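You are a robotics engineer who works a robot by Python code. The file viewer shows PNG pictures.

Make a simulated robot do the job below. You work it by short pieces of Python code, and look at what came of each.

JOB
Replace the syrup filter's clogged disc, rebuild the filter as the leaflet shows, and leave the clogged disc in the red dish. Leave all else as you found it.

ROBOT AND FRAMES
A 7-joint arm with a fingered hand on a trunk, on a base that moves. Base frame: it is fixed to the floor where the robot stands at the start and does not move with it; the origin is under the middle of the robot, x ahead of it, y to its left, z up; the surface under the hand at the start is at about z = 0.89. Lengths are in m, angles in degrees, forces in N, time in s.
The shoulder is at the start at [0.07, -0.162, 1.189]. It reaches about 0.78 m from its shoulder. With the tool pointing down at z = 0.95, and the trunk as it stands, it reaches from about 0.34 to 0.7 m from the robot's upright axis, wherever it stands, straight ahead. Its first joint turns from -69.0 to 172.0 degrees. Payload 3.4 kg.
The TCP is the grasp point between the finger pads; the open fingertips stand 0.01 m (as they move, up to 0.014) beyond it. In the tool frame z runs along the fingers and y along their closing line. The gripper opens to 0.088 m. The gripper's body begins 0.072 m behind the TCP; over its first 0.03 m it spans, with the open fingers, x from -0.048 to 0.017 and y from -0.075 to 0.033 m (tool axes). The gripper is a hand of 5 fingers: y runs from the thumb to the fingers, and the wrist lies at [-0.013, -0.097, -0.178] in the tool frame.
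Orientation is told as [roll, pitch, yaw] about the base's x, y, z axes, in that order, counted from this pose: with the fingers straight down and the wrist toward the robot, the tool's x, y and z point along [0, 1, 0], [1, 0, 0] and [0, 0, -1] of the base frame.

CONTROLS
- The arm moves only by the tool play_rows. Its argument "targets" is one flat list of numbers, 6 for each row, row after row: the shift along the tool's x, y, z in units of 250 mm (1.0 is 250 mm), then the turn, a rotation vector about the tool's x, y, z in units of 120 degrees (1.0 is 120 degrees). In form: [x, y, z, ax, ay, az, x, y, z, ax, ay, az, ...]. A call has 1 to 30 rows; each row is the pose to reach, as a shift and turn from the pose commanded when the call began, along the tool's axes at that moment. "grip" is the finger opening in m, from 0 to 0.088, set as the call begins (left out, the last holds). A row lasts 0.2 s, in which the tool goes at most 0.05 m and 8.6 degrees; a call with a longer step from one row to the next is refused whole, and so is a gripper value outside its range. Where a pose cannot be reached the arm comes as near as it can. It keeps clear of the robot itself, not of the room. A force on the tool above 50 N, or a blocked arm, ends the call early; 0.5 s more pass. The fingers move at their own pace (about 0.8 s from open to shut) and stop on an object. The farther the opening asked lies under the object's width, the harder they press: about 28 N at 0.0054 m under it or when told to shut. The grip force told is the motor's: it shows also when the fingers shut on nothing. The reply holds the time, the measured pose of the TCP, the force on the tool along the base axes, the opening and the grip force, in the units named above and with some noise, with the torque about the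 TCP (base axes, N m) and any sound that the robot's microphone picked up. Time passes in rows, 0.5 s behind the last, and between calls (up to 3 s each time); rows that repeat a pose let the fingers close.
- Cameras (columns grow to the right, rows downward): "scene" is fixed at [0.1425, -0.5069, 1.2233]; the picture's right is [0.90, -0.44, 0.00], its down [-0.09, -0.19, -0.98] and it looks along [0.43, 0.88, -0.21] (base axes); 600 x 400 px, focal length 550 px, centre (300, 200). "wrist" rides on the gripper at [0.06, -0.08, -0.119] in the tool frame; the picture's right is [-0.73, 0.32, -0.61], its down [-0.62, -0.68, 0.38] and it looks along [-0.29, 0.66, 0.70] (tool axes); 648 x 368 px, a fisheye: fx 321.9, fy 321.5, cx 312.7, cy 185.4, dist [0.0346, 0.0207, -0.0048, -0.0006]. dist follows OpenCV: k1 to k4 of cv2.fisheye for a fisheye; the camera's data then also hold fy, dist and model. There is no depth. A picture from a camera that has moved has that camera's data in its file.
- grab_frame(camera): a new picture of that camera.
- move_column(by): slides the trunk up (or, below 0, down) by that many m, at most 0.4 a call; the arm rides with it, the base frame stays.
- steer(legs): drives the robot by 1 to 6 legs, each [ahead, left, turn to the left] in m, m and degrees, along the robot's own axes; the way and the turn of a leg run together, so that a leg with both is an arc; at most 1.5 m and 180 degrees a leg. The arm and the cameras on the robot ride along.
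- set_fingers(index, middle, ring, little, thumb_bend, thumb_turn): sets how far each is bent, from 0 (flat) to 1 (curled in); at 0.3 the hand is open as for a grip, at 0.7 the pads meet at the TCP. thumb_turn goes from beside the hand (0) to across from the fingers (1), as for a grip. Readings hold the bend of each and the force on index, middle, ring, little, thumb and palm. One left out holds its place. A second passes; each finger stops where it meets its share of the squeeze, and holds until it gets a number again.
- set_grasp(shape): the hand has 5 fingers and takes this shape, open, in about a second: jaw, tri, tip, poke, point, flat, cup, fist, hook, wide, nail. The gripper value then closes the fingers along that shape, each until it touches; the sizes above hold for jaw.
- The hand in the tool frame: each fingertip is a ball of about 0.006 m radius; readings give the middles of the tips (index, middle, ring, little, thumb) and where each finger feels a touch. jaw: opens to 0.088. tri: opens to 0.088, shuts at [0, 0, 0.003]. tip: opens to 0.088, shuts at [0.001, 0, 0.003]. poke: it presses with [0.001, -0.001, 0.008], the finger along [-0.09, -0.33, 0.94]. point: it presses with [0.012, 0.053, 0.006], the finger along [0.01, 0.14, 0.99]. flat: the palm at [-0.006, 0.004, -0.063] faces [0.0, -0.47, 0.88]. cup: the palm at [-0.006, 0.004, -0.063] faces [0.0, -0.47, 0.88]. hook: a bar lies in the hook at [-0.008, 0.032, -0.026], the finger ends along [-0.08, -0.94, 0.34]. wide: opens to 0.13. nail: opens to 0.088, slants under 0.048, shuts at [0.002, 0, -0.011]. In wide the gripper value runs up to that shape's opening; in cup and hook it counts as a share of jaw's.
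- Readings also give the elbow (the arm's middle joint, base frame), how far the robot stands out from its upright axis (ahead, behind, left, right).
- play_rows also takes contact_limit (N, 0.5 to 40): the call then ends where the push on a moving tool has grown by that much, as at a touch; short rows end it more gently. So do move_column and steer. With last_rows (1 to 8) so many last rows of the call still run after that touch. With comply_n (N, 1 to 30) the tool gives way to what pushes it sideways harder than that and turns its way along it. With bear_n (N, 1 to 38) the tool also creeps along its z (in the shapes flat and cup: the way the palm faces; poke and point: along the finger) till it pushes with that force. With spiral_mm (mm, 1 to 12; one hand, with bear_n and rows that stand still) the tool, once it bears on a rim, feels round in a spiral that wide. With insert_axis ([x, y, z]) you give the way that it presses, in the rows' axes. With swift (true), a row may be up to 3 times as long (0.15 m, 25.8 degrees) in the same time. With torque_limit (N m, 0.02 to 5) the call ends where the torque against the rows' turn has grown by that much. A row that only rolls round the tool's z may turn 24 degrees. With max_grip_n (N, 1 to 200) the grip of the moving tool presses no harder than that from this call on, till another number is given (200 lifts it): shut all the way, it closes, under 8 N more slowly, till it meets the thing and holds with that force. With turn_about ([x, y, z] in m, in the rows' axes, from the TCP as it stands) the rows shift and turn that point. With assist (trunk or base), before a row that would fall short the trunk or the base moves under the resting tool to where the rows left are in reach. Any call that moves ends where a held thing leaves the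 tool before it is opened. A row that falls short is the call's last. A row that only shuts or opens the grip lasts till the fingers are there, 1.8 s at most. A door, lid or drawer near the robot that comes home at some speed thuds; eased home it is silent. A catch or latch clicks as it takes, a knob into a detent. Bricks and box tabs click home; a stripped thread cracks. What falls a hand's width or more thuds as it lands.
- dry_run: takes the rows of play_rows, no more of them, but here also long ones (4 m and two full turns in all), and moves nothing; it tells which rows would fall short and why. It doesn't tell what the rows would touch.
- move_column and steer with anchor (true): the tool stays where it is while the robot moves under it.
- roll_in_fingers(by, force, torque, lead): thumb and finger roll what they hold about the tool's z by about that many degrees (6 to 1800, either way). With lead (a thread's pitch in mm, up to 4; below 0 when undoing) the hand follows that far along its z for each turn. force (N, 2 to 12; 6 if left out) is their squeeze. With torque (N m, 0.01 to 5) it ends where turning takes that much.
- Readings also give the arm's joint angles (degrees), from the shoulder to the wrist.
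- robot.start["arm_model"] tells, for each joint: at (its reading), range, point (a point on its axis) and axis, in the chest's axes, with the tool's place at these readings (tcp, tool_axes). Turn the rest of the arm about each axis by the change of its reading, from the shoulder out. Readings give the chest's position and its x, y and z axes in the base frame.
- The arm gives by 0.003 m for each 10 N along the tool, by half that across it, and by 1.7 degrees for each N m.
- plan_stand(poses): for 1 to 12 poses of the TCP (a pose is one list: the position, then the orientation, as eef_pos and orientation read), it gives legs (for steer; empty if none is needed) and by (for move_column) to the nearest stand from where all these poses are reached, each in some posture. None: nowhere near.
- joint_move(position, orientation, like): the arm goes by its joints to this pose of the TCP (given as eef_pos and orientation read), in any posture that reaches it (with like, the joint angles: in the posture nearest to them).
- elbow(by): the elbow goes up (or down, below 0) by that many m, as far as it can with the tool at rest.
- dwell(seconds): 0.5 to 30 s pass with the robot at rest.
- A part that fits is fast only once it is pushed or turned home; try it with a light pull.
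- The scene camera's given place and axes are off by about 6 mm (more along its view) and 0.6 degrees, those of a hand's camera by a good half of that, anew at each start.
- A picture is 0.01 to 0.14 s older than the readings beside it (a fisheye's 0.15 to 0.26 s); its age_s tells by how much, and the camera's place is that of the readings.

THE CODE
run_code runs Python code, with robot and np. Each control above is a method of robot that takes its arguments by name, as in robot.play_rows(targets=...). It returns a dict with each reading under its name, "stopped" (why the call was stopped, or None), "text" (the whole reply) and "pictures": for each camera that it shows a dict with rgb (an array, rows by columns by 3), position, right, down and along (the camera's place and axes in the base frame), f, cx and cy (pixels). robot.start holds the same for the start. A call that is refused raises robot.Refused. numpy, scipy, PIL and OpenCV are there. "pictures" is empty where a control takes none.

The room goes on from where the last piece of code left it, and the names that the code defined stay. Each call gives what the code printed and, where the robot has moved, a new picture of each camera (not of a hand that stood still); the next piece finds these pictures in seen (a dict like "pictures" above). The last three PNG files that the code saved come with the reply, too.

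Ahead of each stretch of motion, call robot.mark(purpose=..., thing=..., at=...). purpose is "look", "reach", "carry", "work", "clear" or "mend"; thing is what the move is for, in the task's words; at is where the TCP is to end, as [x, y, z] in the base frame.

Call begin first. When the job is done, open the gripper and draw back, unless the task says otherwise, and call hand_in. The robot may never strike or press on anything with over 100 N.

Request:
begin()

```text
The code runs in /workdir/runs/start0.
time: 0.0
eef_pos: [0.4015, 0.1387, 1.1535]
orientation: [0.0, 0.1, 0.0]
ft_force: [-0.5, 0.0, -0.1]
moment: [-0.02, -0.05, 0.02]
opening: 0.0876
grasp_force: 0.1
shape: jaw
bend: [0.3, 0.3, 0.3, 0.3, 0.3, 0.97]
finger forces: [0.0, 0.1, 0.0, 0.0, 0.1, 0.0]
fingertips: [[0.0047, 0.049, 0.0025], [-0.0087, 0.0504, 0.0032], [-0.0231, 0.05, 0.0], [-0.0363, 0.0481, -0.016], [0.0, -0.0503, 0.0012]]
joint angles: [130.5, -0.6, -98.6, 103.9, -88.6, 80.8, -75.9]
elbow: [0.3068, -0.1297, 1.3861]
trunk travel left (down, up): [-0.675, 0.265]
robot x, y, heading: [0.0004, -0.0036, -0.0]
stands out: [0.466, 0.261, 0.261, 0.261]
chest position: [0.0009, 0.0001, 1.1899]
chest axes: [[1.0, 0.0, -0.0006], [0.0, 1.0, 0.0004], [0.0006, -0.0004, 1.0]]
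at 0 s; pictures: scene, wrist
```

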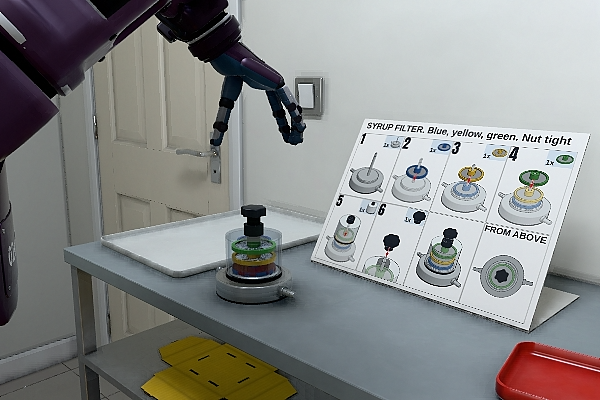

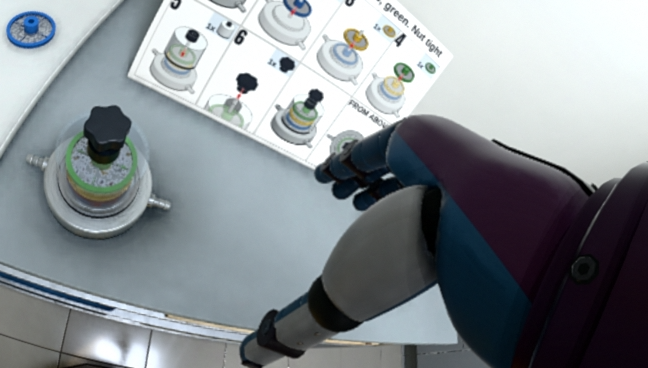

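```python
from PIL import Image
import cv2, json
print({k:(v if k!='pictures' else None) for k,v in robot.start.items() if k not in('text',)})
P=robot.start['pictures']
for k in P: print(k,{a:b for a,b in P[k].items() if a!='rgb'})
def crop(rgb,box,s,name):
    im=Image.fromarray(np.asarray(rgb).astype(np.uint8)).crop(box)
    im=im.resize((im.width*s,im.height*s),Image.LANCZOS); im.save(name); return im
crop(P['scene']['rgb'],(300,110,600,340),4,'a.png')
crop(P['scene']['rgb'],(190,185,320,315),8,'b.png')
crop(P['wrist']['rgb'],(0,0,240,250),4,'c.png')
```

```text
{'stopped': None, 'time': 0.0, 'eef_pos': [0.4015, 0.1387, 1.1535], 'orientation': [0.0, 0.1, 0.0], 'ft_force': [-0.5, 0.0, -0.1], 'moment': [-0.02, -0.05, 0.02], 'opening': 0.0876, 'grasp_force': 0.1, 'shape': 'jaw', 'bend': [0.3, 0.3, 0.3, 0.3, 0.3, 0.97], 'finger forces': [0.0, 0.1, 0.0, 0.0, 0.1, 0.0], 'fingertips': [[0.0047, 0.049, 0.0025], [-0.0087, 0.0504, 0.0032], [-0.0231, 0.05, 0.0], [-0.0363, 0.0481, -0.016], [0.0, -0.0503, 0.0012]], 'joint angles': [130.5, -0.6, -98.6, 103.9, -88.6, 80.8, -75.9], 'elbow': [0.3068, -0.1297, 1.3861], 'trunk travel left (down, up)': [-0.675, 0.265], 'robot x, y, heading': [0.0004, -0.0036, -0.0], 'stands out': [0.466, 0.261, 0.261, 0.261], 'chest position': [0.0009, 0.0001, 1.1899], 'chest axes': [[1.0, 0.0, -0.0006], [0.0, 1.0, 0.0004], [0.0006, -0.0004, 1.0]], 'pictures': None, 'arm_model': {'at': [130.51, -0.6, -98.57, 103.88, -88.62, 80.79, -75.88], 'range': [[-66.0, 170.0], [-23.0, 147.0], [-147.0, 147.0], [2.0, 144.0], [-164.0, 164.0], [-81.0, 81.0], [-172.0, 172.0]], 'point': [[0.0692, -0.0946, 0.0001], [0.0692, -0.1611, 0.0001], [0.1397, -0.1601, 0.0604], [0.3065, -0.1296, 0.1975], [0.3202, -0.0426, 0.1919], [0.3031, 0.1274, 0.1434], [0.3362, 0.1274, 0.0995]],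 'axis': [[0.0, -1.0, 0.0004], [0.6501, -0.0003, -0.7599], [0.7598, 0.0108, 0.65], [-0.644, 0.1494, 0.7503], [-0.0959, 0.9573, -0.2729], [-0.7743, -0.244, -0.5838], [0.602, 0.0, -0.7985]], 'slides': [False, False, False, False, False, False, False], 'tcp': [0.4001, 0.1399, -0.0344], 'tool_axes': [[0.0, 1.0, -0.0001], [1.0, 0.0, 0.0003], [0.0003, -0.0001, -1.0]]}}
scene {'position': array([ 0.1425, -0.5069,  1.2233]), 'right': array([ 0.8961, -0.4439,  0.    ]), 'down': array([-0.0948, -0.1914, -0.9769]), 'along': array([ 0.4336,  0.8754, -0.2135]), 'f': 549.5, 'cx': 300.0, 'cy': 200.0, 'age_s': 0.038}
wrist {'position': array([0.3205, 0.1997, 1.2739]), 'right': array([ 0.3245, -0.7265,  0.6058]), 'down': array([-0.6818, -0.6235, -0.3826]), 'along': array([ 0.6556, -0.2889, -0.6976]), 'f': 321.9, 'cx': 312.7, 'cy': 185.4, 'fy': 321.5, 'dist': array([ 0.0346,  0.0207, -0.0048, -0.0006]), 'model': 'fisheye', 'age_s': 0.195}
at 0 s; pictures: a.png, b.png, c.png
```

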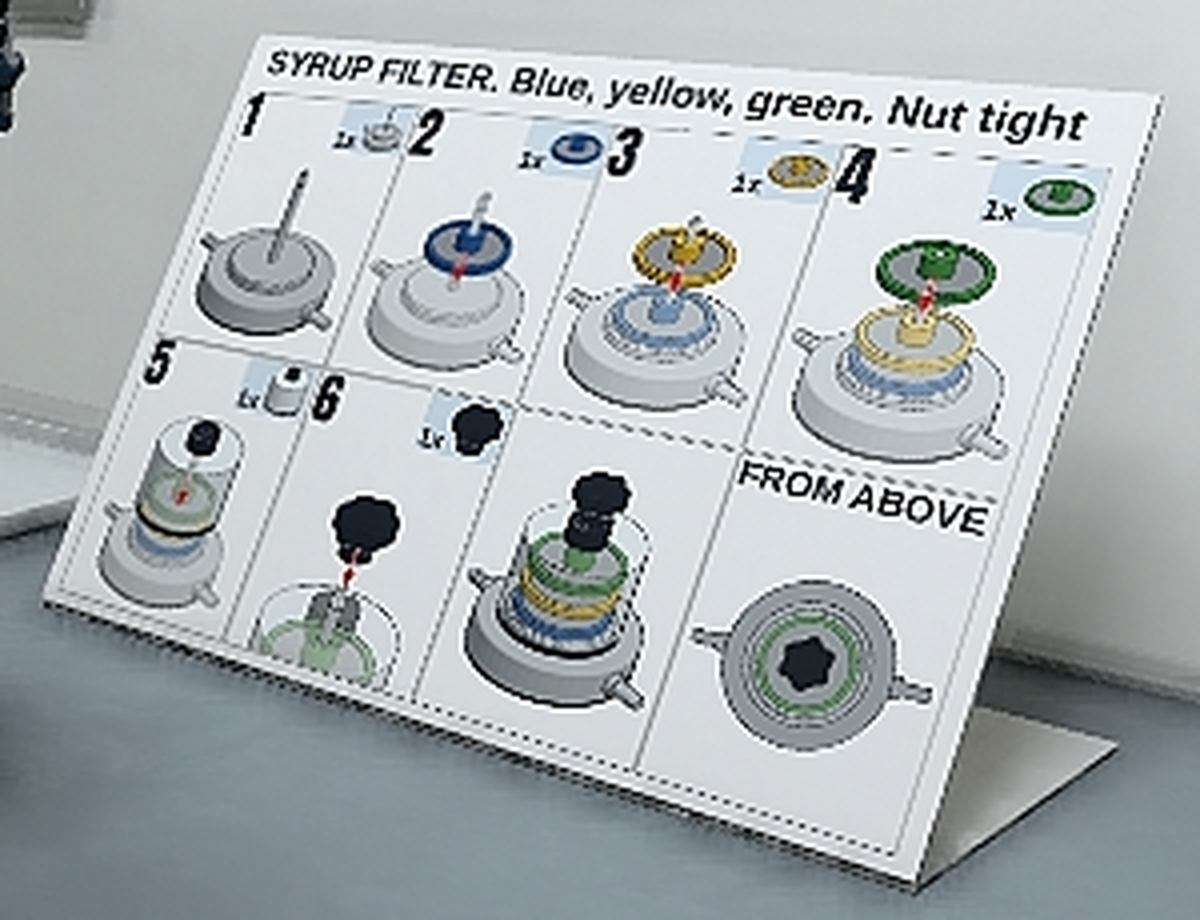

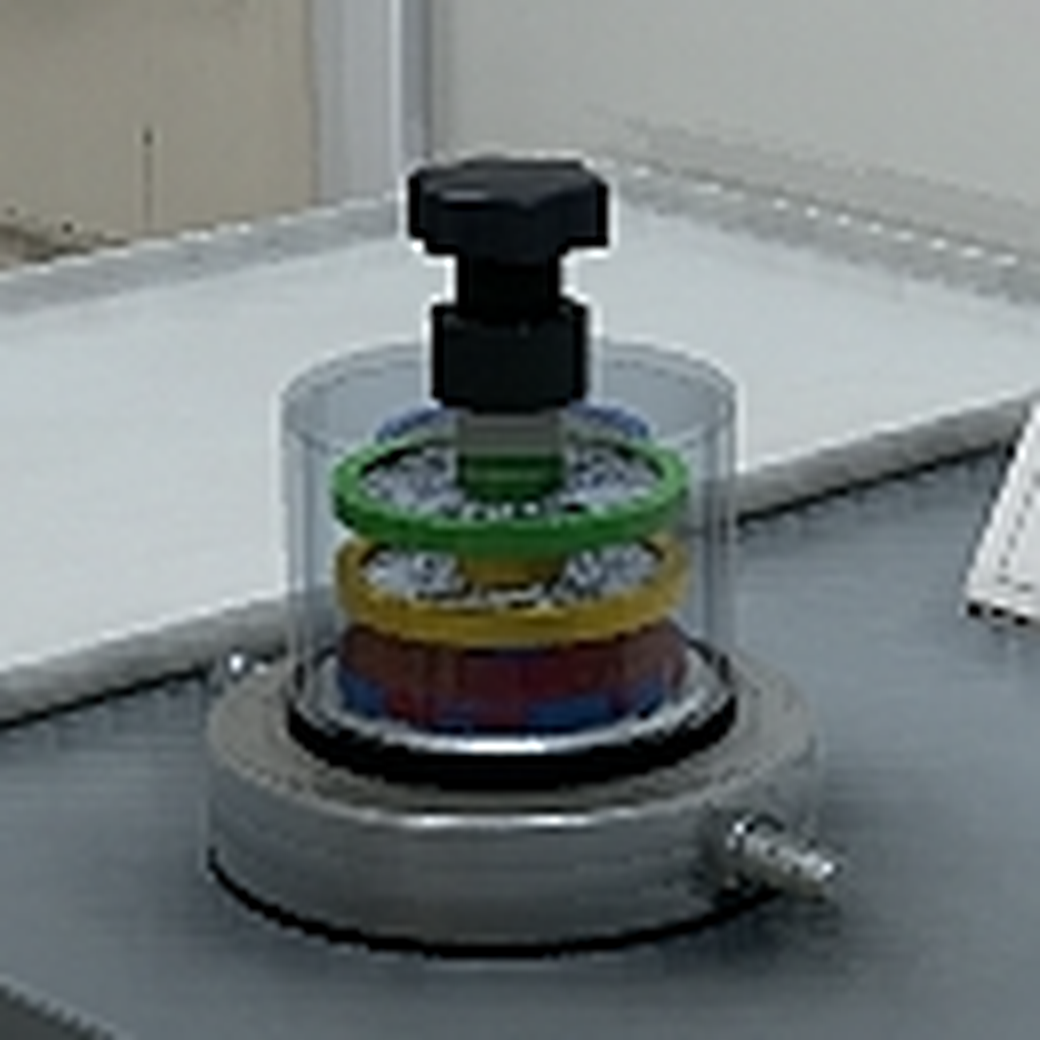

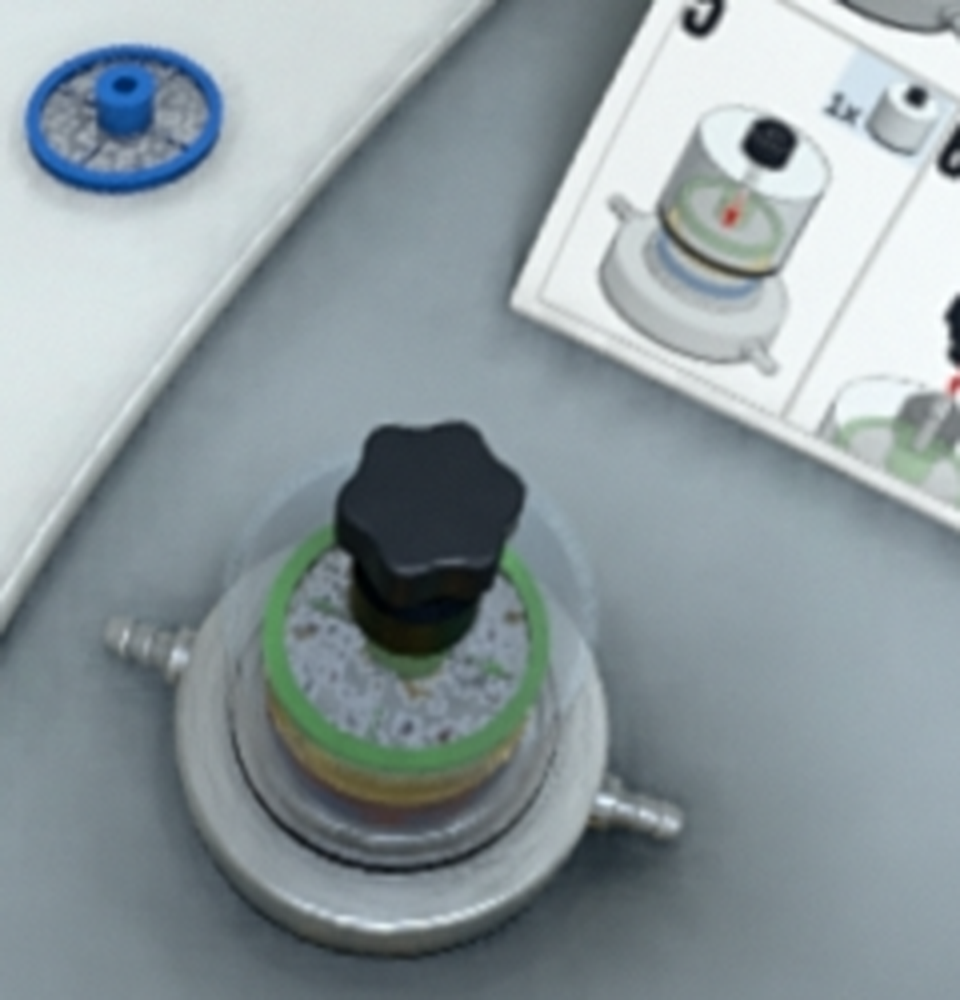

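```python
from scipy.spatial.transform import Rotation as Rot
from scipy.optimize import least_squares
def grab(cam,n=6):
    ims=[];c=None
    for i in range(n):
        r=robot.grab_frame(camera=cam); c=r['pictures'][cam]; ims.append(np.asarray(c['rgb']).astype(float))
    c=dict(c); c['rgb']=np.mean(ims,0); return c
def ray(c,u,v):
    if c.get('model')=='fisheye':
        K=np.array([[c['f'],0,c['cx']],[0,c['fy'],c['cy']],[0,0,1]])
        x,y=cv2.fisheye.undistortPoints(np.array([[[u,v]]],float),K,np.array(c['dist']))[0,0]
    else:
        x=(u-c['cx'])/c['f'];y=(v-c['cy'])/c['f']
    d=x*np.array(c['right'])+y*np.array(c['down'])+np.array(c['along']); return d/np.linalg.norm(d)
def proj(c,p):
    p=np.atleast_2d(p)-np.array(c['position'])
    X=p@np.array(c['right']);Y=p@np.array(c['down']);Z=p@np.array(c['along'])
    if c.get('model')=='fisheye':
        r=np.hypot(X,Y);th=np.arctan2(r,Z);k=c['dist']
        td=th*(1+k[0]*th**2+k[1]*th**4+k[2]*th**6+k[3]*th**8)
        return np.c_[c['cx']+c['f']*td*X/r,c['cy']+c['fy']*td*Y/r]
    return np.c_[c['cx']+c['f']*X/Z,c['cy']+c['f']*Y/Z]
def onz(c,u,v,z):
    d=ray(c,u,v);o=np.array(c['position']);return o+d*(z-o[2])/d[2]
def tri(obs):
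    A=np.zeros((3,3));b=np.zeros(3)
    for c,u,v in obs:
        d=ray(c,u,v);M=np.eye(3)-np.outer(d,d);A+=M;b+=M@np.array(c['position'])
    p=np.linalg.solve(A,b)
    return p,[np.round(proj(c,p)[0]-[u,v],1) for c,u,v in obs]
S0=grab('scene',10);W0=grab('wrist',10)
print({a:b for a,b in W0.items() if a!='rgb'})
def crop(rgb,box,s,name,gamma=1.0,grid=10):
    a=np.clip(np.asarray(rgb),0,255)/255.
    im=Image.fromarray((a**gamma*255).astype(np.uint8)).crop(box)
    im=im.resize((im.width*s,im.height*s),Image.BICUBIC)
    from PIL import ImageDraw
    d=ImageDraw.Draw(im)
    if grid:
        for u in range((box[0]//grid+1)*grid,box[2],grid):
            x=(u-box[0]+.5)*s; d.line([x,0,x,8],fill=(255,0,0)); d.text((x+2,8),str(u),fill=(255,0,0))
        for v in range((box[1]//grid+1)*grid,box[3],grid):
            y=(v-box[1]+.5)*s; d.line([0,y,8,y],fill=(255,0,0)); d.text((10,y-4),str(v),fill=(255,0,0))
    if name: im.save(name)
    return im
crop(S0['rgb'],(200,195,310,315),9,'a.png',0.7)
crop(W0['rgb'],(10,90,190,250),6,'b.png',0.7)
crop(S0['rgb'],(0,0,600,400),2,'c.png',1,50)
```

```text
{'position': array([0.3205, 0.1997, 1.2739]), 'right': array([ 0.3245, -0.7265,  0.6058]), 'down': array([-0.6818, -0.6235, -0.3826]), 'along': array([ 0.6556, -0.2889, -0.6976]), 'f': 321.9, 'cx': 312.7, 'cy': 185.4, 'fy': 321.5, 'dist': array([ 0.0346,  0.0207, -0.0048, -0.0006]), 'model': 'fisheye', 'age_s': 0.195}
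at 0 s; pictures: a.png, b.png, c.png
```

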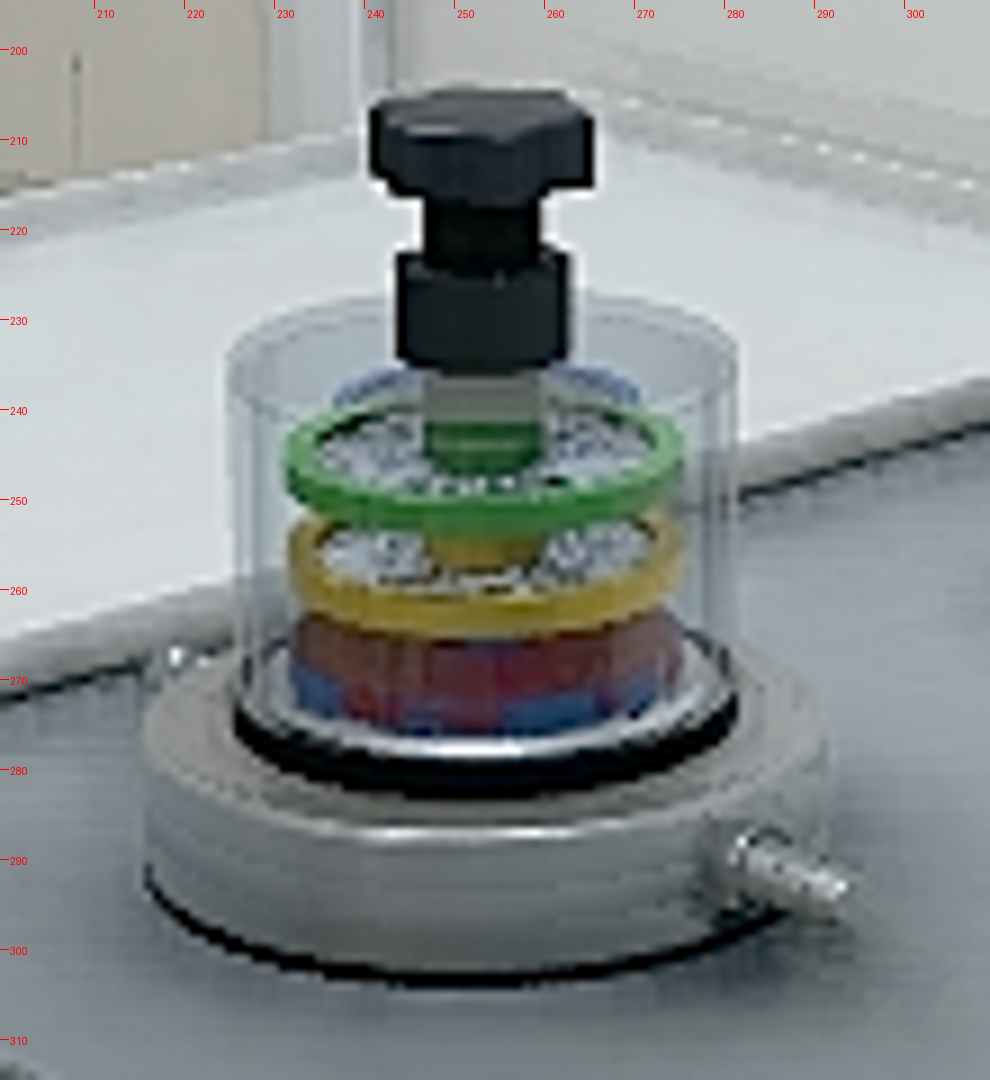

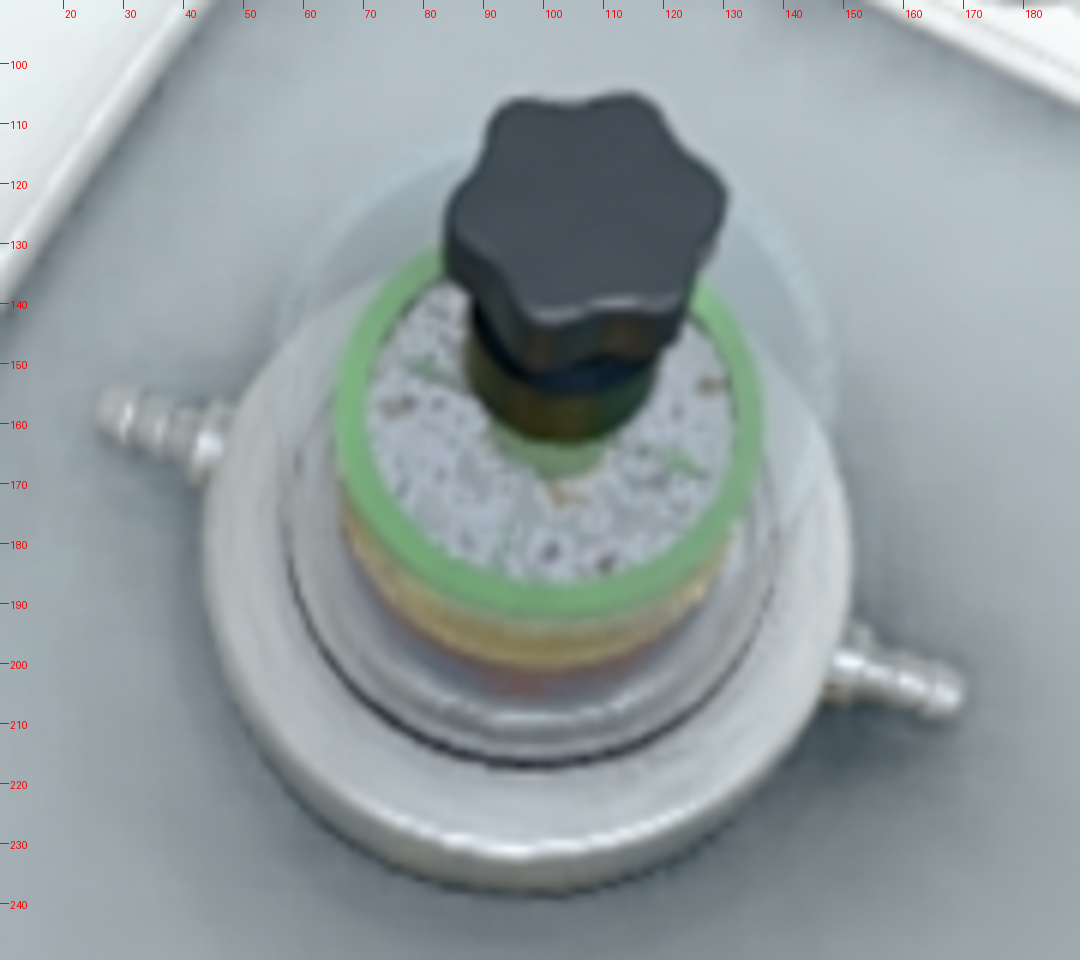

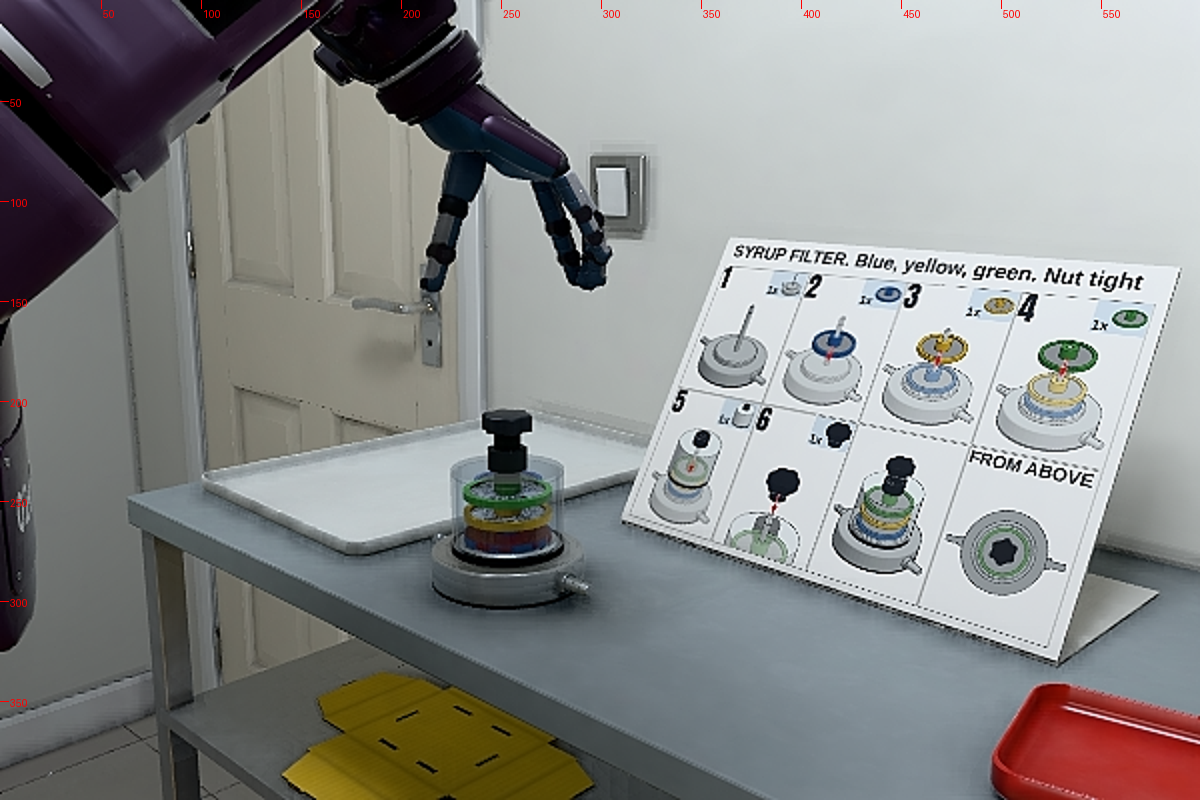

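```python
print('nut top',tri([(S0,253,207.3),(W0,106.8,123)]))
print('nozzle',tri([(S0,293,293.5),(W0,169,205)]))
print('leaf corner',tri([(S0,311,260.8),(W0,127.5,75.5)]))
print('green top centre',tri([(S0,253.3,244.7),(W0,101.5,159)]))
print('base top centre',tri([(S0,253.3,275.5),(W0,97.5,182)]))
print('leaf top right',tri([(S0,589.5,133.5),(W0,454,52)]))
for n,(u,v) in dict(tray_nl=(101,240),tray_nr=(175,277),tray_far=(265,207),tray_r=(322,240),dish1=(520,343),dish2=(497,380),dish3=(600,357),leafR=(529,331),leafRb=(580,296),tab_corner=(64,249),tabfront=(350,385)).items():
    print(n,onz(S0,u,v,0.89).round(3),onz(S0,u,v,0.905).round(3))
print('blue',onz(W0,31,29,0.895))
crop(W0['rgb'],(0,0,70,60),14,'a.png',1)
crop(W0['rgb'],(0,0,648,368),2,'b.png',1,50)
```

```text
nut top (array([0.45404418, 0.29047057, 1.02508362]), [array([ 0.1, -0.1]), array([-0.2,  0.1])])
nozzle (array([0.48552184, 0.20592369, 0.90482999]), [array([ 1.1, -0.6]), array([-1.2,  1. ])])
leaf corner (array([0.60658525, 0.37841646, 0.88745522]), [array([ 1. , -0.7]), array([-1.3,  0.9])])
green top centre (array([0.45219566, 0.28771673, 0.96394938]), [array([ 0. , -0.1]), array([-0.1,  0.1])])
base top centre (array([0.45011499, 0.28647556, 0.91213417]), [array([-0.3,  0.1]), array([ 0.3, -0.2])])
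leaf top right (array([0.87826674, 0.02448691, 1.1557901 ]), [array([ 1.9, -6.1]), array([-4.2,  2.8])])
tray_nl [0.262 0.69  0.89 ] [0.257 0.636 0.905]
tray_nr [0.348 0.396 0.89 ] [0.339 0.356 0.905]
tray_far [0.696 0.823 0.89 ] [0.671 0.763 0.905]
tray_r [0.684 0.481 0.89 ] [0.66  0.437 0.905]
dish1 [ 0.69  -0.045  0.89 ] [ 0.665 -0.066  0.905]
dish2 [ 0.595 -0.099  0.89 ] [ 0.574 -0.117  0.905]
dish3 [ 0.749 -0.116  0.89 ] [ 0.721 -0.133  0.905]
leafR [ 0.728 -0.025  0.89 ] [ 0.702 -0.047  0.905]
leafRb [0.9   0.027 0.89 ] [0.866 0.003 0.905]
tab_corner [0.187 0.656 0.89 ] [0.185 0.604 0.905]
tabfront [ 0.439 -0.033  0.89 ] [ 0.426 -0.055  0.905]
blue [0.55152864 0.53354518 0.895     ]
at 0 s; pictures: a.png, b.png
```

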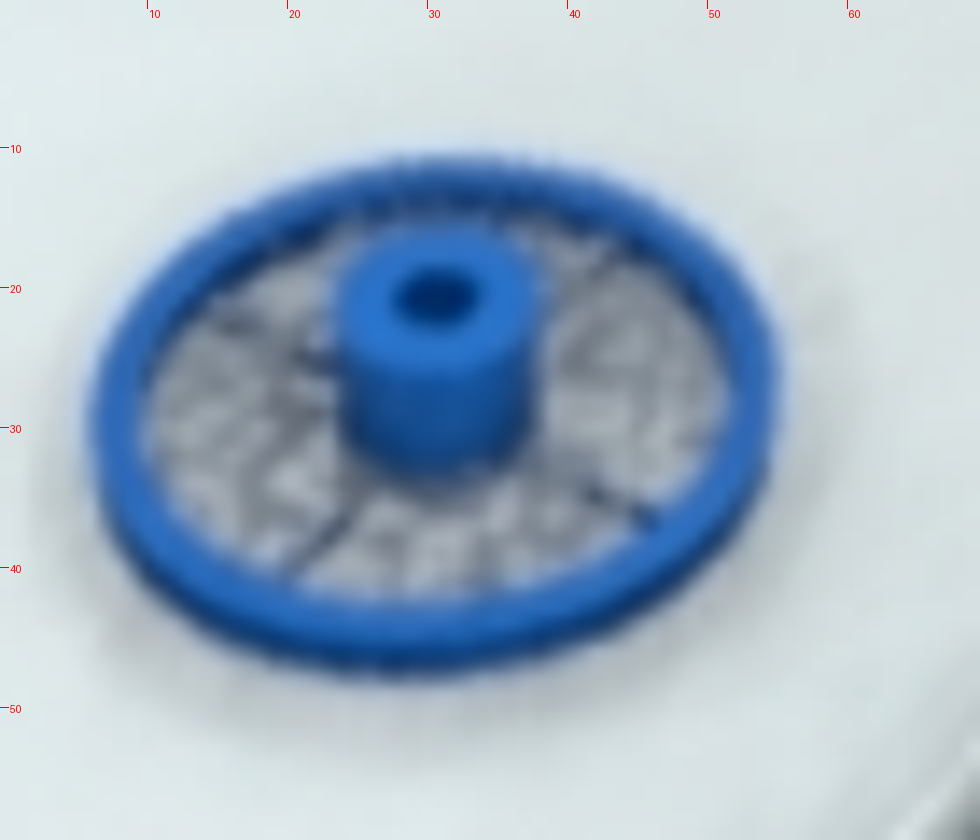

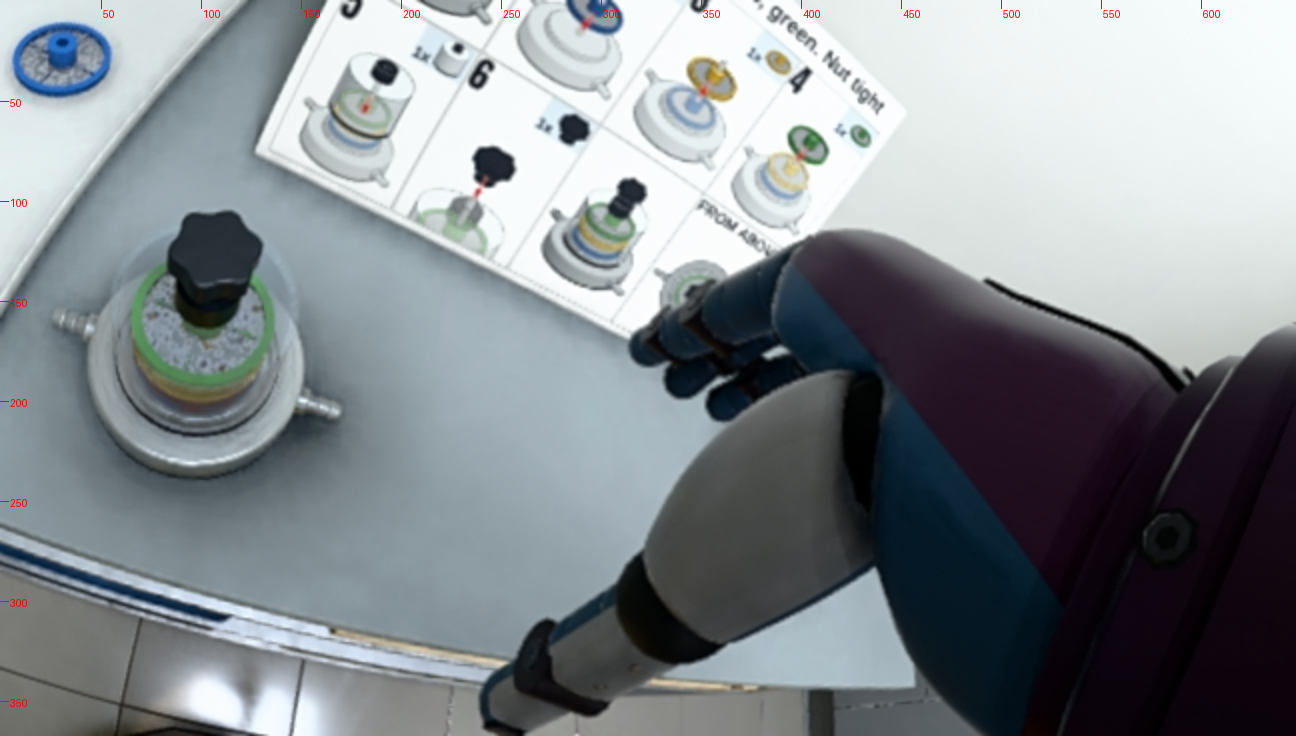

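```python
AM=robot.start['arm_model']
q0=np.array(AM['at']);PT=np.array(AM['point']);AX=np.array(AM['axis']);AX/=np.linalg.norm(AX,axis=1)[:,None]
RNG=np.array(AM['range'])
R0=np.array([[0,1,0],[1,0,0],[0,0,-1.]]).T
def Rof(o): return Rot.from_euler('xyz',o,degrees=True).as_matrix()@R0
def oof(R): return Rot.from_matrix(R@R0.T).as_euler('xyz',degrees=True)
def fk(q,full=False):
    R=np.eye(3);t=np.zeros(3);pts=[]
    for i in range(7):
        pts.append(R@PT[i]+t)
        Ri=Rot.from_rotvec(AX[i]*np.radians(q[i]-q0[i])).as_matrix()
        t=t+R@(PT[i]-Ri@PT[i]);R=R@Ri
    p=R@np.array(AM['tcp'])+t;Rt=R@np.array(AM['tool_axes']).T
    return (p,Rt,pts) if full else (p,Rt)
def ik(p,R,stand,qi=q0,w=0.003):
    x,y,h,zc=stand;Rb=Rot.from_euler('z',h,degrees=True).as_matrix()
    pc=Rb.T@(np.array(p)-[x,y,zc]);Rc=Rb.T@R
    mid=RNG.mean(1);half=(RNG[:,1]-RNG[:,0])/2
    def f(q):
        a,b=fk(q)
        return np.r_[(a-pc)*10,Rot.from_matrix(b@Rc.T).as_rotvec()*2,w*((q-mid)/half)**3*5]
    s=least_squares(f,np.clip(qi,RNG[:,0]+.1,RNG[:,1]-.1),bounds=(RNG[:,0],RNG[:,1]),x_scale=50)
    a,b=fk(s.x);return s.x,np.linalg.norm(a-pc),np.degrees(np.linalg.norm(Rot.from_matrix(b@Rc.T).as_rotvec()))
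nT=np.array([0.939,0.343,0]);tT=np.array([-0.343,0.939,0])
def NT(n,t,z=0): return n*nT+t*tT+[0,0,z]
tg=dict(filt_hi=[0.452,0.288,1.10],filt_lo=[0.452,0.288,0.93],blue=[0.552,0.533,0.905],dish=[0.65,-0.15,0.91],tr1=NT(.53,.32,.905),tr2=NT(.55,.46,.98),tr3=NT(.66,.44,.91))
for st in [(0,0,0,1.19),(-0.02,0.2,20,1.19),(-0.02,0.2,20,1.28),(0.0,0.15,20,1.25),(0.02,0.1,30,1.25),(-0.04,0.3,0,1.25)]:
    print(st)
    sh=np.array(st[:2])+Rot.from_euler('z',st[2],degrees=True).apply([0.07,-0.162,0])[:2]
    for k,p in tg.items():
        az=np.degrees(np.arctan2(p[1]-sh[1],p[0]-sh[0]))
        out=[]
        for dy in (0,30):
            q,e,er=ik(p,Rof([0,0,az+dy]),st); out.append(f"yaw{az+dy:4.0f} e={e*1000:3.0f} {np.round(q).astype(int)}")
        print('  ',k,f"d={np.hypot(p[1]-sh[1],p[0]-sh[0]):.2f}",*out)
```

```text
(0, 0, 0, 1.19)
   filt_hi d=0.59 yaw  50 e=  0 [ 111  -16  -98   70  -90   55 -138] yaw  80 e= 10 [  99  -12  -84   69  -90   59 -172]
   filt_lo d=0.59 yaw  50 e=  0 [  86  -16 -103   70 -118   50 -130] yaw  80 e=  7 [  90  -15 -109   67  -90   35 -172]
   blue d=0.85 yaw  55 e=173 [  69  -23  -90   50 -137   26 -143] yaw  85 e=174 [  71  -23  -94   50 -120   21 -172]
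   dish d=0.58 yaw   1 e=  0 [  86   32 -105   72 -119   47 -125] yaw  31 e=  5 [  88   34 -110   68  -90   32 -172]
   tr1 d=0.72 yaw  64 e= 94 [  63  -23  -90   66 -140   39 -144] yaw  94 e= 96 [  69  -23  -95   64 -120   31 -172]
   tr2 d=0.83 yaw  70 e=200 [  69  -23  -90   71 -140   29 -139] yaw 100 e=201 [  72  -23  -91   70 -120   23 -172]
   tr3 d=0.90 yaw  64 e=239 [  64  -23  -90   59 -146   24 -140] yaw  94 e=240 [  66  -23  -92   59 -127   19 -172]
(-0.02, 0.2, 20, 1.19)
   filt_hi d=0.41 yaw  32 e=  0 [ 126   42 -115  122 -104   62 -106] yaw  62 e=  0 [ 113   50 -101  116  -91   56 -151]
   filt_lo d=0.41 yaw  32 e=  0 [  94   42 -113  123 -138   63  -94] yaw  62 e=  0 [  88   49 -104  117 -122   45 -141]
   blue d=0.64 yaw  46 e=  0 [  81   -7 -100   37 -105   43 -152] yaw  76 e= 21 [  87    1 -112   53  -90   30 -172]
   dish d=0.59 yaw -22 e=  0 [  75   73  -91   67 -117   47 -129] yaw   8 e=  8 [  83   75 -105   65  -90   32 -172]
   tr1 d=0.50 yaw  55 e=  0 [  89    9 -110   98 -132   53 -106] yaw  85 e=  0 [  90   12 -111   91 -106   34 -156]
   tr2 d=0.61 yaw  65 e=  0 [  93  -14 -102   66 -108   51 -135] yaw  95 e= 10 [  93  -11 -102   66  -90   41 -172]
   tr3 d=0.68 yaw  57 e= 13 [  77  -23  -90   26 -111   43 -162] yaw  87 e= 31 [  86  -15 -114   46  -90   28 -172]
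(-0.02, 0.2, 20, 1.28)
   filt_hi d=0.41 yaw  32 e=  0 [ 111   42 -116  125 -123   62  -97] yaw  62 e=  0 [ 100   50 -104  119 -107   50 -145]
   filt_lo d=0.41 yaw  32 e=  0 [  73   41 -105  114 -152   62  -97] yaw  62 e=  0 [  73   46 -103  108 -135   39 -140]
   blue d=0.64 yaw  46 e=  7 [  69  -17  -95   12 -102   32 -170] yaw  76 e= 28 [  78   -4 -121   44  -90   19 -172]
   dish d=0.59 yaw -22 e=  0 [  63   65  -92   55 -118   34 -126] yaw   8 e= 11 [  64   68  -96   56  -90   21 -172]
   tr1 d=0.50 yaw  55 e=  0 [  73    8 -108   88 -144   50 -110] yaw  85 e=  0 [  81    8 -118   81 -113   24 -154]
   tr2 d=0.61 yaw  65 e=  0 [  80  -16 -104   59 -119   46 -135] yaw  95 e= 11 [  86  -14 -114   61  -90   29 -172]
   tr3 d=0.68 yaw  57 e= 29 [  66  -23  -90   22 -120   32 -161] yaw  87 e= 41 [  77  -18 -124   38  -90   18 -172]
(0.0, 0.15, 20, 1.25)
   filt_hi d=0.42 yaw  39 e=  0 [ 115   34 -114  122 -115   59 -100] yaw  69 e=  0 [ 105   41 -103  116 -100   49 -148]
   filt_lo d=0.42 yaw  39 e=  0 [  82   33 -110  115 -147   61  -97] yaw  69 e=  0 [  81   39 -107  109 -129   39 -141]
   blue d=0.67 yaw  50 e= 16 [  71  -22  -95   12 -102   34 -170] yaw  80 e= 34 [  80   -9 -119   42  -90   22 -172]
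   dish d=0.56 yaw -18 e=  0 [  64   71  -88   75 -129   43 -116] yaw  12 e=  2 [  73   72 -102   68  -90   25 -172]
   tr1 d=0.53 yaw  60 e=  0 [  78    0 -108   83 -136   49 -115] yaw  90 e=  0 [  80    1 -111   75 -102   31 -168]
   tr2 d=0.64 yaw  68 e=  8 [  76  -23  -90   49 -122   51 -148] yaw  98 e= 20 [  88  -21 -112   54  -90   31 -172]
   tr3 d=0.71 yaw  61 e= 48 [  69  -23  -90   29 -123   33 -156] yaw  91 e= 54 [  78  -23 -120   35  -92   20 -172]
(0.02, 0.1, 30, 1.25)
   filt_hi d=0.41 yaw  45 e=  0 [ 116   38 -115  125 -116   61  -99] yaw  75 e=  0 [ 105   47 -103  119 -101   51 -147]
   filt_lo d=0.41 yaw  45 e=  0 [  81   38 -110  117 -148   62  -96] yaw  75 e=  0 [  79   44 -105  112 -131   41 -140]
   blue d=0.66 yaw  54 e= 13 [  72  -16  -95   12 -100   34 -170] yaw  84 e= 32 [  80   -3 -118   43  -90   22 -172]
   dish d=0.51 yaw -17 e=  0 [  40   84  -68   90 -137   46 -102] yaw  13 e=  0 [  38   87  -70   83 -106   23 -154]
   tr1 d=0.54 yaw  65 e=  0 [  78    4 -108   81 -135   48 -115] yaw  95 e=  0 [  79    5 -109   73 -101   31 -171]
   tr2 d=0.66 yaw  73 e=  5 [  77  -23  -90   38 -116   48 -155] yaw 103 e= 24 [  87  -17 -112   51  -90   31 -172]
   tr3 d=0.71 yaw  65 e= 47 [  70  -23  -90   18 -115   31 -163] yaw  95 e= 56 [  79  -18 -121   34  -90   19 -172]
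(-0.04, 0.3, 0, 1.25)
   filt_hi d=0.45 yaw  20 e=  0 [ 114   31 -113  116 -114   57 -104] yaw  50 e=  0 [ 104   38 -102  110  -97   49 -152]
   filt_lo d=0.45 yaw  20 e=  0 [  82   30 -110  109 -144   58 -100] yaw  50 e=  0 [  83   34 -110  103 -124   36 -143]
   blue d=0.65 yaw  37 e=  9 [  69  -23  -90   23 -116   38 -162] yaw  67 e= 28 [  80  -15 -120   45  -90   22 -172]
   dish d=0.68 yaw -25 e= 25 [  71   30  -89   12  -93   31 -169] yaw   5 e= 41 [  77   43 -108   39  -90   21 -172]
   tr1 d=0.50 yaw  44 e=  0 [  77    1 -110   94 -141   53 -109] yaw  74 e=  0 [  83    2 -116   87 -113   29 -154]
   tr2 d=0.58 yaw  56 e=  0 [  83  -21 -103   72 -121   52 -129] yaw  86 e=  6 [  89  -20 -110   68  -90   34 -172]
   tr3 d=0.67 yaw  49 e= 30 [  65  -23  -90   44 -132   41 -150] yaw  79 e= 37 [  76  -23 -112   47 -101   26 -172]
at 0 s; pictures: none, as the robot has not moved
```

```python
tg=dict(filt_hi=[0.452,0.288,1.11],nut=[0.452,0.288,1.02],filt_lo=[0.452,0.288,0.93],blue=[0.552,0.533,0.905],dish=[0.63,-0.13,0.915],tr1=NT(.52,.32,.905),tr2=NT(.54,.44,.98),tr3=NT(.63,.42,.91))
for st in [(-0.04,0.24,20,1.19),(-0.04,0.24,10,1.19),(-0.035,0.22,25,1.19)]:
    print(st, 'edge dist',0.4007-nT[:2]@st[:2])
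    for k,p in tg.items():
        out=[]
        for yaw in ((-40,-20,0) if k=='dish' else (-10,15,40)):
            q,e,er=ik(p,Rof([0,0,yaw]),st); out.append(f"y{yaw:3.0f} e={e*1000:2.0f} {np.round(q).astype(int)}")
        print('  ',k,*out)
poses=[list(map(float,p))+[0,0,(-20 if k=='dish' else 30)] for k,p in tg.items()]
print(robot.plan_stand(poses=poses)['text'])
```

```text
(-0.04, 0.24, 20, 1.19) edge dist 0.35594
   filt_hi y-10 e= 0 [ 141   28 -134  119  -93   69  -69] y 15 e= 0 [ 133   42 -122  122 -102   67  -95] y 40 e= 0 [ 122   53 -109  120  -98   61 -128]
   nut y-10 e= 0 [ 128   27 -136  122 -109   68  -56] y 15 e= 0 [ 119   43 -124  126 -120   66  -84] y 40 e= 0 [ 106   54 -108  123 -117   58 -121]
   filt_lo y-10 e= 0 [ 113   25 -138  120 -124   69  -46] y 15 e= 0 [ 101   43 -122  123 -138   67  -79] y 40 e= 0 [  86   54 -102  121 -134   56 -118]
   blue y-10 e= 2 [  79  -23 -106   12 -117   65 -103] y 15 e= 0 [  84   -6 -108   43 -117   56 -110] y 40 e= 0 [  83    1 -103   47 -109   44 -141]
   dish y-40 e= 0 [  80   70  -98   64 -122   55 -110] y-20 e= 0 [  74   74  -89   64 -112   44 -137] y  0 e= 2 [  76   75  -94   60  -90   37 -172]
   tr1 y-10 e= 0 [ 106  -12 -131   93 -104   71  -41] y 15 e= 0 [ 103   -2 -127  102 -123   66  -56] y 40 e= 0 [  95   11 -117  106 -135   60  -85]
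   tr2 y-10 e= 7 [ 104  -23 -116   66  -98   81  -60] y 15 e= 0 [ 107  -19 -118   75 -104   69  -75] y 40 e= 0 [ 102   -9 -111   83 -114   59  -95]
   tr3 y-10 e=11 [  78  -23  -94   38 -135   81  -83] y 15 e= 0 [  85  -19 -110   46 -118   64  -97] y 40 e= 0 [  85  -10 -106   55 -119   52 -119]
(-0.04, 0.24, 10, 1.19) edge dist 0.35594
   filt_hi y-10 e= 0 [ 137   17 -128  111  -91   66  -73] y 15 e= 0 [ 129   30 -118  115 -100   62  -97] y 40 e= 0 [ 119   39 -107  113  -96   57 -131]
   nut y-10 e= 0 [ 125   15 -131  114 -106   65  -59] y 15 e= 0 [ 116   29 -120  118 -118   62  -86] y 40 e= 0 [ 105   39 -108  116 -114   54 -122]
   filt_lo y-10 e= 0 [ 111   13 -134  112 -121   66  -50] y 15 e= 0 [ 100   29 -121  116 -134   63  -80] y 40 e= 0 [  89   39 -106  114 -130   53 -119]
   blue y-10 e=23 [  76  -23  -90   29 -139   67  -98] y 15 e= 7 [  77  -23  -90   24 -129   54 -126] y 40 e= 2 [  78  -23  -92   15 -104   43 -167]
   dish y-40 e= 0 [  85   54 -104   57 -118   54 -112] y-20 e= 0 [  81   58  -97   57 -110   44 -138] y  0 e= 3 [  81   60  -98   54  -90   37 -172]
   tr1 y-10 e= 0 [ 102  -21 -126   84 -106   73  -49] y 15 e= 0 [  99  -11 -122   94 -123   66  -65] y 40 e= 0 [  92    0 -114   98 -133   58  -93]
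   tr2 y-10 e=28 [  97  -23 -104   71 -113   81  -63] y 15 e= 8 [  90  -23  -97   70 -125   81  -87] y 40 e= 0 [  98  -20 -106   73 -114   60 -105]
   tr3 y-10 e=39 [  74  -23  -90   51 -143   79  -82] y 15 e=20 [  74  -23  -90   49 -141   68 -104] y 40 e= 6 [  75  -23  -90   43 -129   54 -134]
(-0.035, 0.22, 25, 1.19) edge dist 0.358105
   filt_hi y-10 e= 0 [ 143   29 -136  120  -92   71  -66] y 15 e= 0 [ 136   45 -125  124 -102   69  -91] y 40 e= 0 [ 124   56 -111  123 -100   64 -124]
   nut y-10 e= 0 [ 130   28 -139  124 -108   69  -52] y 15 e= 0 [ 121   45 -126  128 -121   68  -80] y 40 e= 0 [ 107   58 -109  126 -118   61 -117]
   filt_lo y-10 e= 0 [ 115   27 -141  122 -123   70  -42] y 15 e= 0 [ 102   45 -124  125 -138   69  -74] y 40 e= 0 [  85   57 -102  124 -136   59 -114]
   blue y-10 e= 0 [  80  -18 -107   15 -116   67 -100] y 15 e= 0 [  85   -2 -110   46 -117   57 -106] y 40 e= 0 [  84    5 -104   51 -111   45 -136]
   dish y-40 e= 0 [  75   78  -92   72 -125   58 -106] y-20 e= 0 [  65   82  -81   71 -116   46 -131] y  0 e= 0 [  57   82  -72   66  -94   38 -169]
   tr1 y-10 e= 0 [ 107  -10 -133   93 -102   71  -40] y 15 e= 0 [ 104    0 -129  102 -121   66  -54] y 40 e= 0 [  96   13 -119  107 -135   61  -81]
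   tr2 y-10 e= 4 [ 105  -23 -120   62  -94   81  -61] y 15 e= 0 [ 107  -17 -119   74 -102   69  -73] y 40 e= 0 [ 103   -7 -113   83 -113   60  -93]
   tr3 y-10 e= 8 [  78  -23  -93   32 -135   81  -84] y 15 e= 0 [  86  -16 -112   46 -117   65  -95] y 40 e= 0 [  85   -7 -107   56 -119   52 -116]
legs: [[0.0, 0.3, 0.0], [0.0, 0.0, 30.0]]
by: 0.0
at 0 s; pictures: scene, wrist
```

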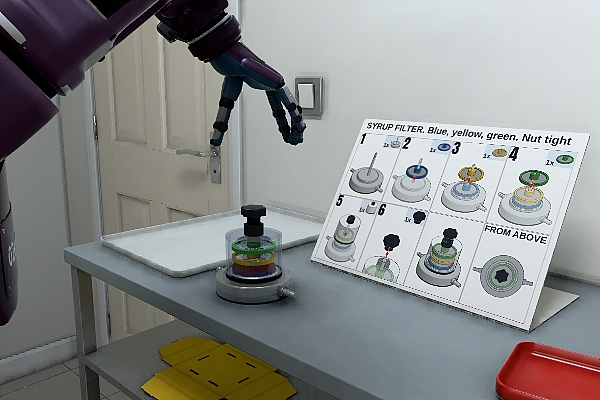

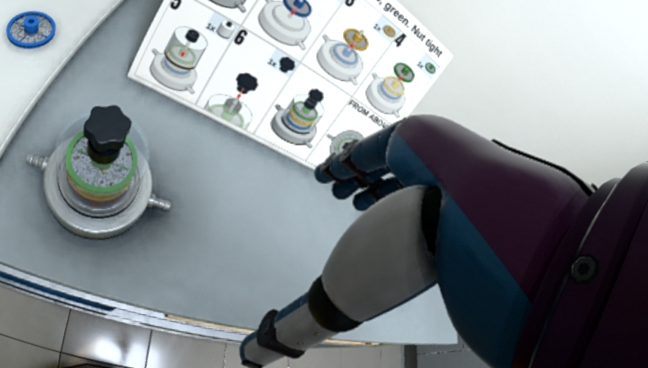

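```python
robot.mark(purpose="reach",thing="syrup filter's nut",at=[0.28,0.51,1.153])
r=robot.steer(legs=[[0.0,0.243,22]])
print(r['text'])
```

```text
time: 2.2
eef_pos: [0.2706, 0.5182, 1.154]
orientation: [0.0, 0.1, 22.5]
ft_force: [0.3, 0.4, -0.1]
moment: [-0.06, 0.0, 0.02]
opening: 0.0876
grasp_force: 0.0
shape: jaw
bend: [0.3, 0.3, 0.3, 0.3, 0.3, 0.97]
finger forces: [0.1, 0.0, 0.0, 0.1, 0.1, 0.0]
fingertips: [[0.0047, 0.049, 0.0025], [-0.0087, 0.0504, 0.0032], [-0.0231, 0.05, 0.0], [-0.0363, 0.0481, -0.016], [0.0, -0.0503, 0.0012]]
joint angles: [130.5, -0.6, -98.6, 103.9, -88.6, 80.8, -75.8]
elbow: [0.2866, 0.2317, 1.3868]
trunk travel left (down, up): [-0.675, 0.265]
robot x, y, heading: [-0.0435, 0.2371, 22.3]
stands out: [0.465, 0.261, 0.261, 0.261]
chest position: [-0.0449, 0.2371, 1.1897]
chest axes: [[0.9237, 0.3831, -0.0006], [-0.3831, 0.9237, -0.0002], [0.0004, 0.0004, 1.0]]
at 2 s; pictures: scene, wrist
```

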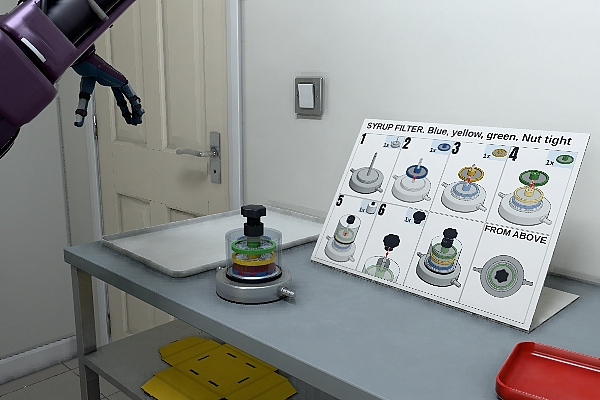

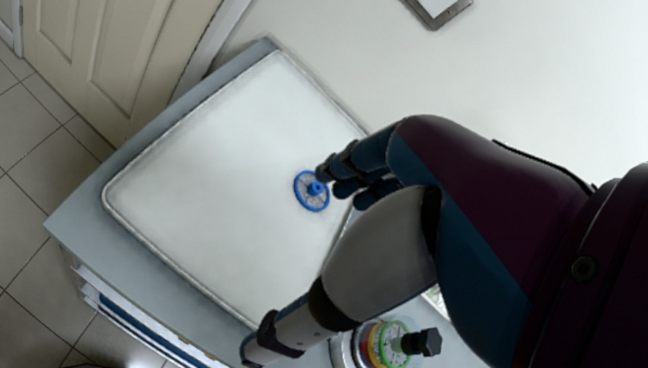

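```python
last=r
W1=grab('wrist',3);S1=grab('scene',3)
print({a:b for a,b in W1.items() if a!='rgb'})
crop(W1['rgb'],(280,150,360,225),12,'a.png',1)
crop(W1['rgb'],(320,300,460,368),8,'b.png',0.7)
crop(W1['rgb'],(30,20,400,368),3,'c.png',1,20)
```

```text
{'position': array([0.1735, 0.5432, 1.2733]), 'right': array([ 0.5774, -0.5468,  0.6063]), 'down': array([-0.3903, -0.8371, -0.3833]), 'along': array([ 0.7171, -0.0153, -0.6968]), 'f': 321.9, 'cx': 312.7, 'cy': 185.4, 'fy': 321.5, 'dist': array([ 0.0346,  0.0207, -0.0048, -0.0006]), 'model': 'fisheye', 'age_s': 0.175}
at 2 s; pictures: a.png, b.png, c.png
```

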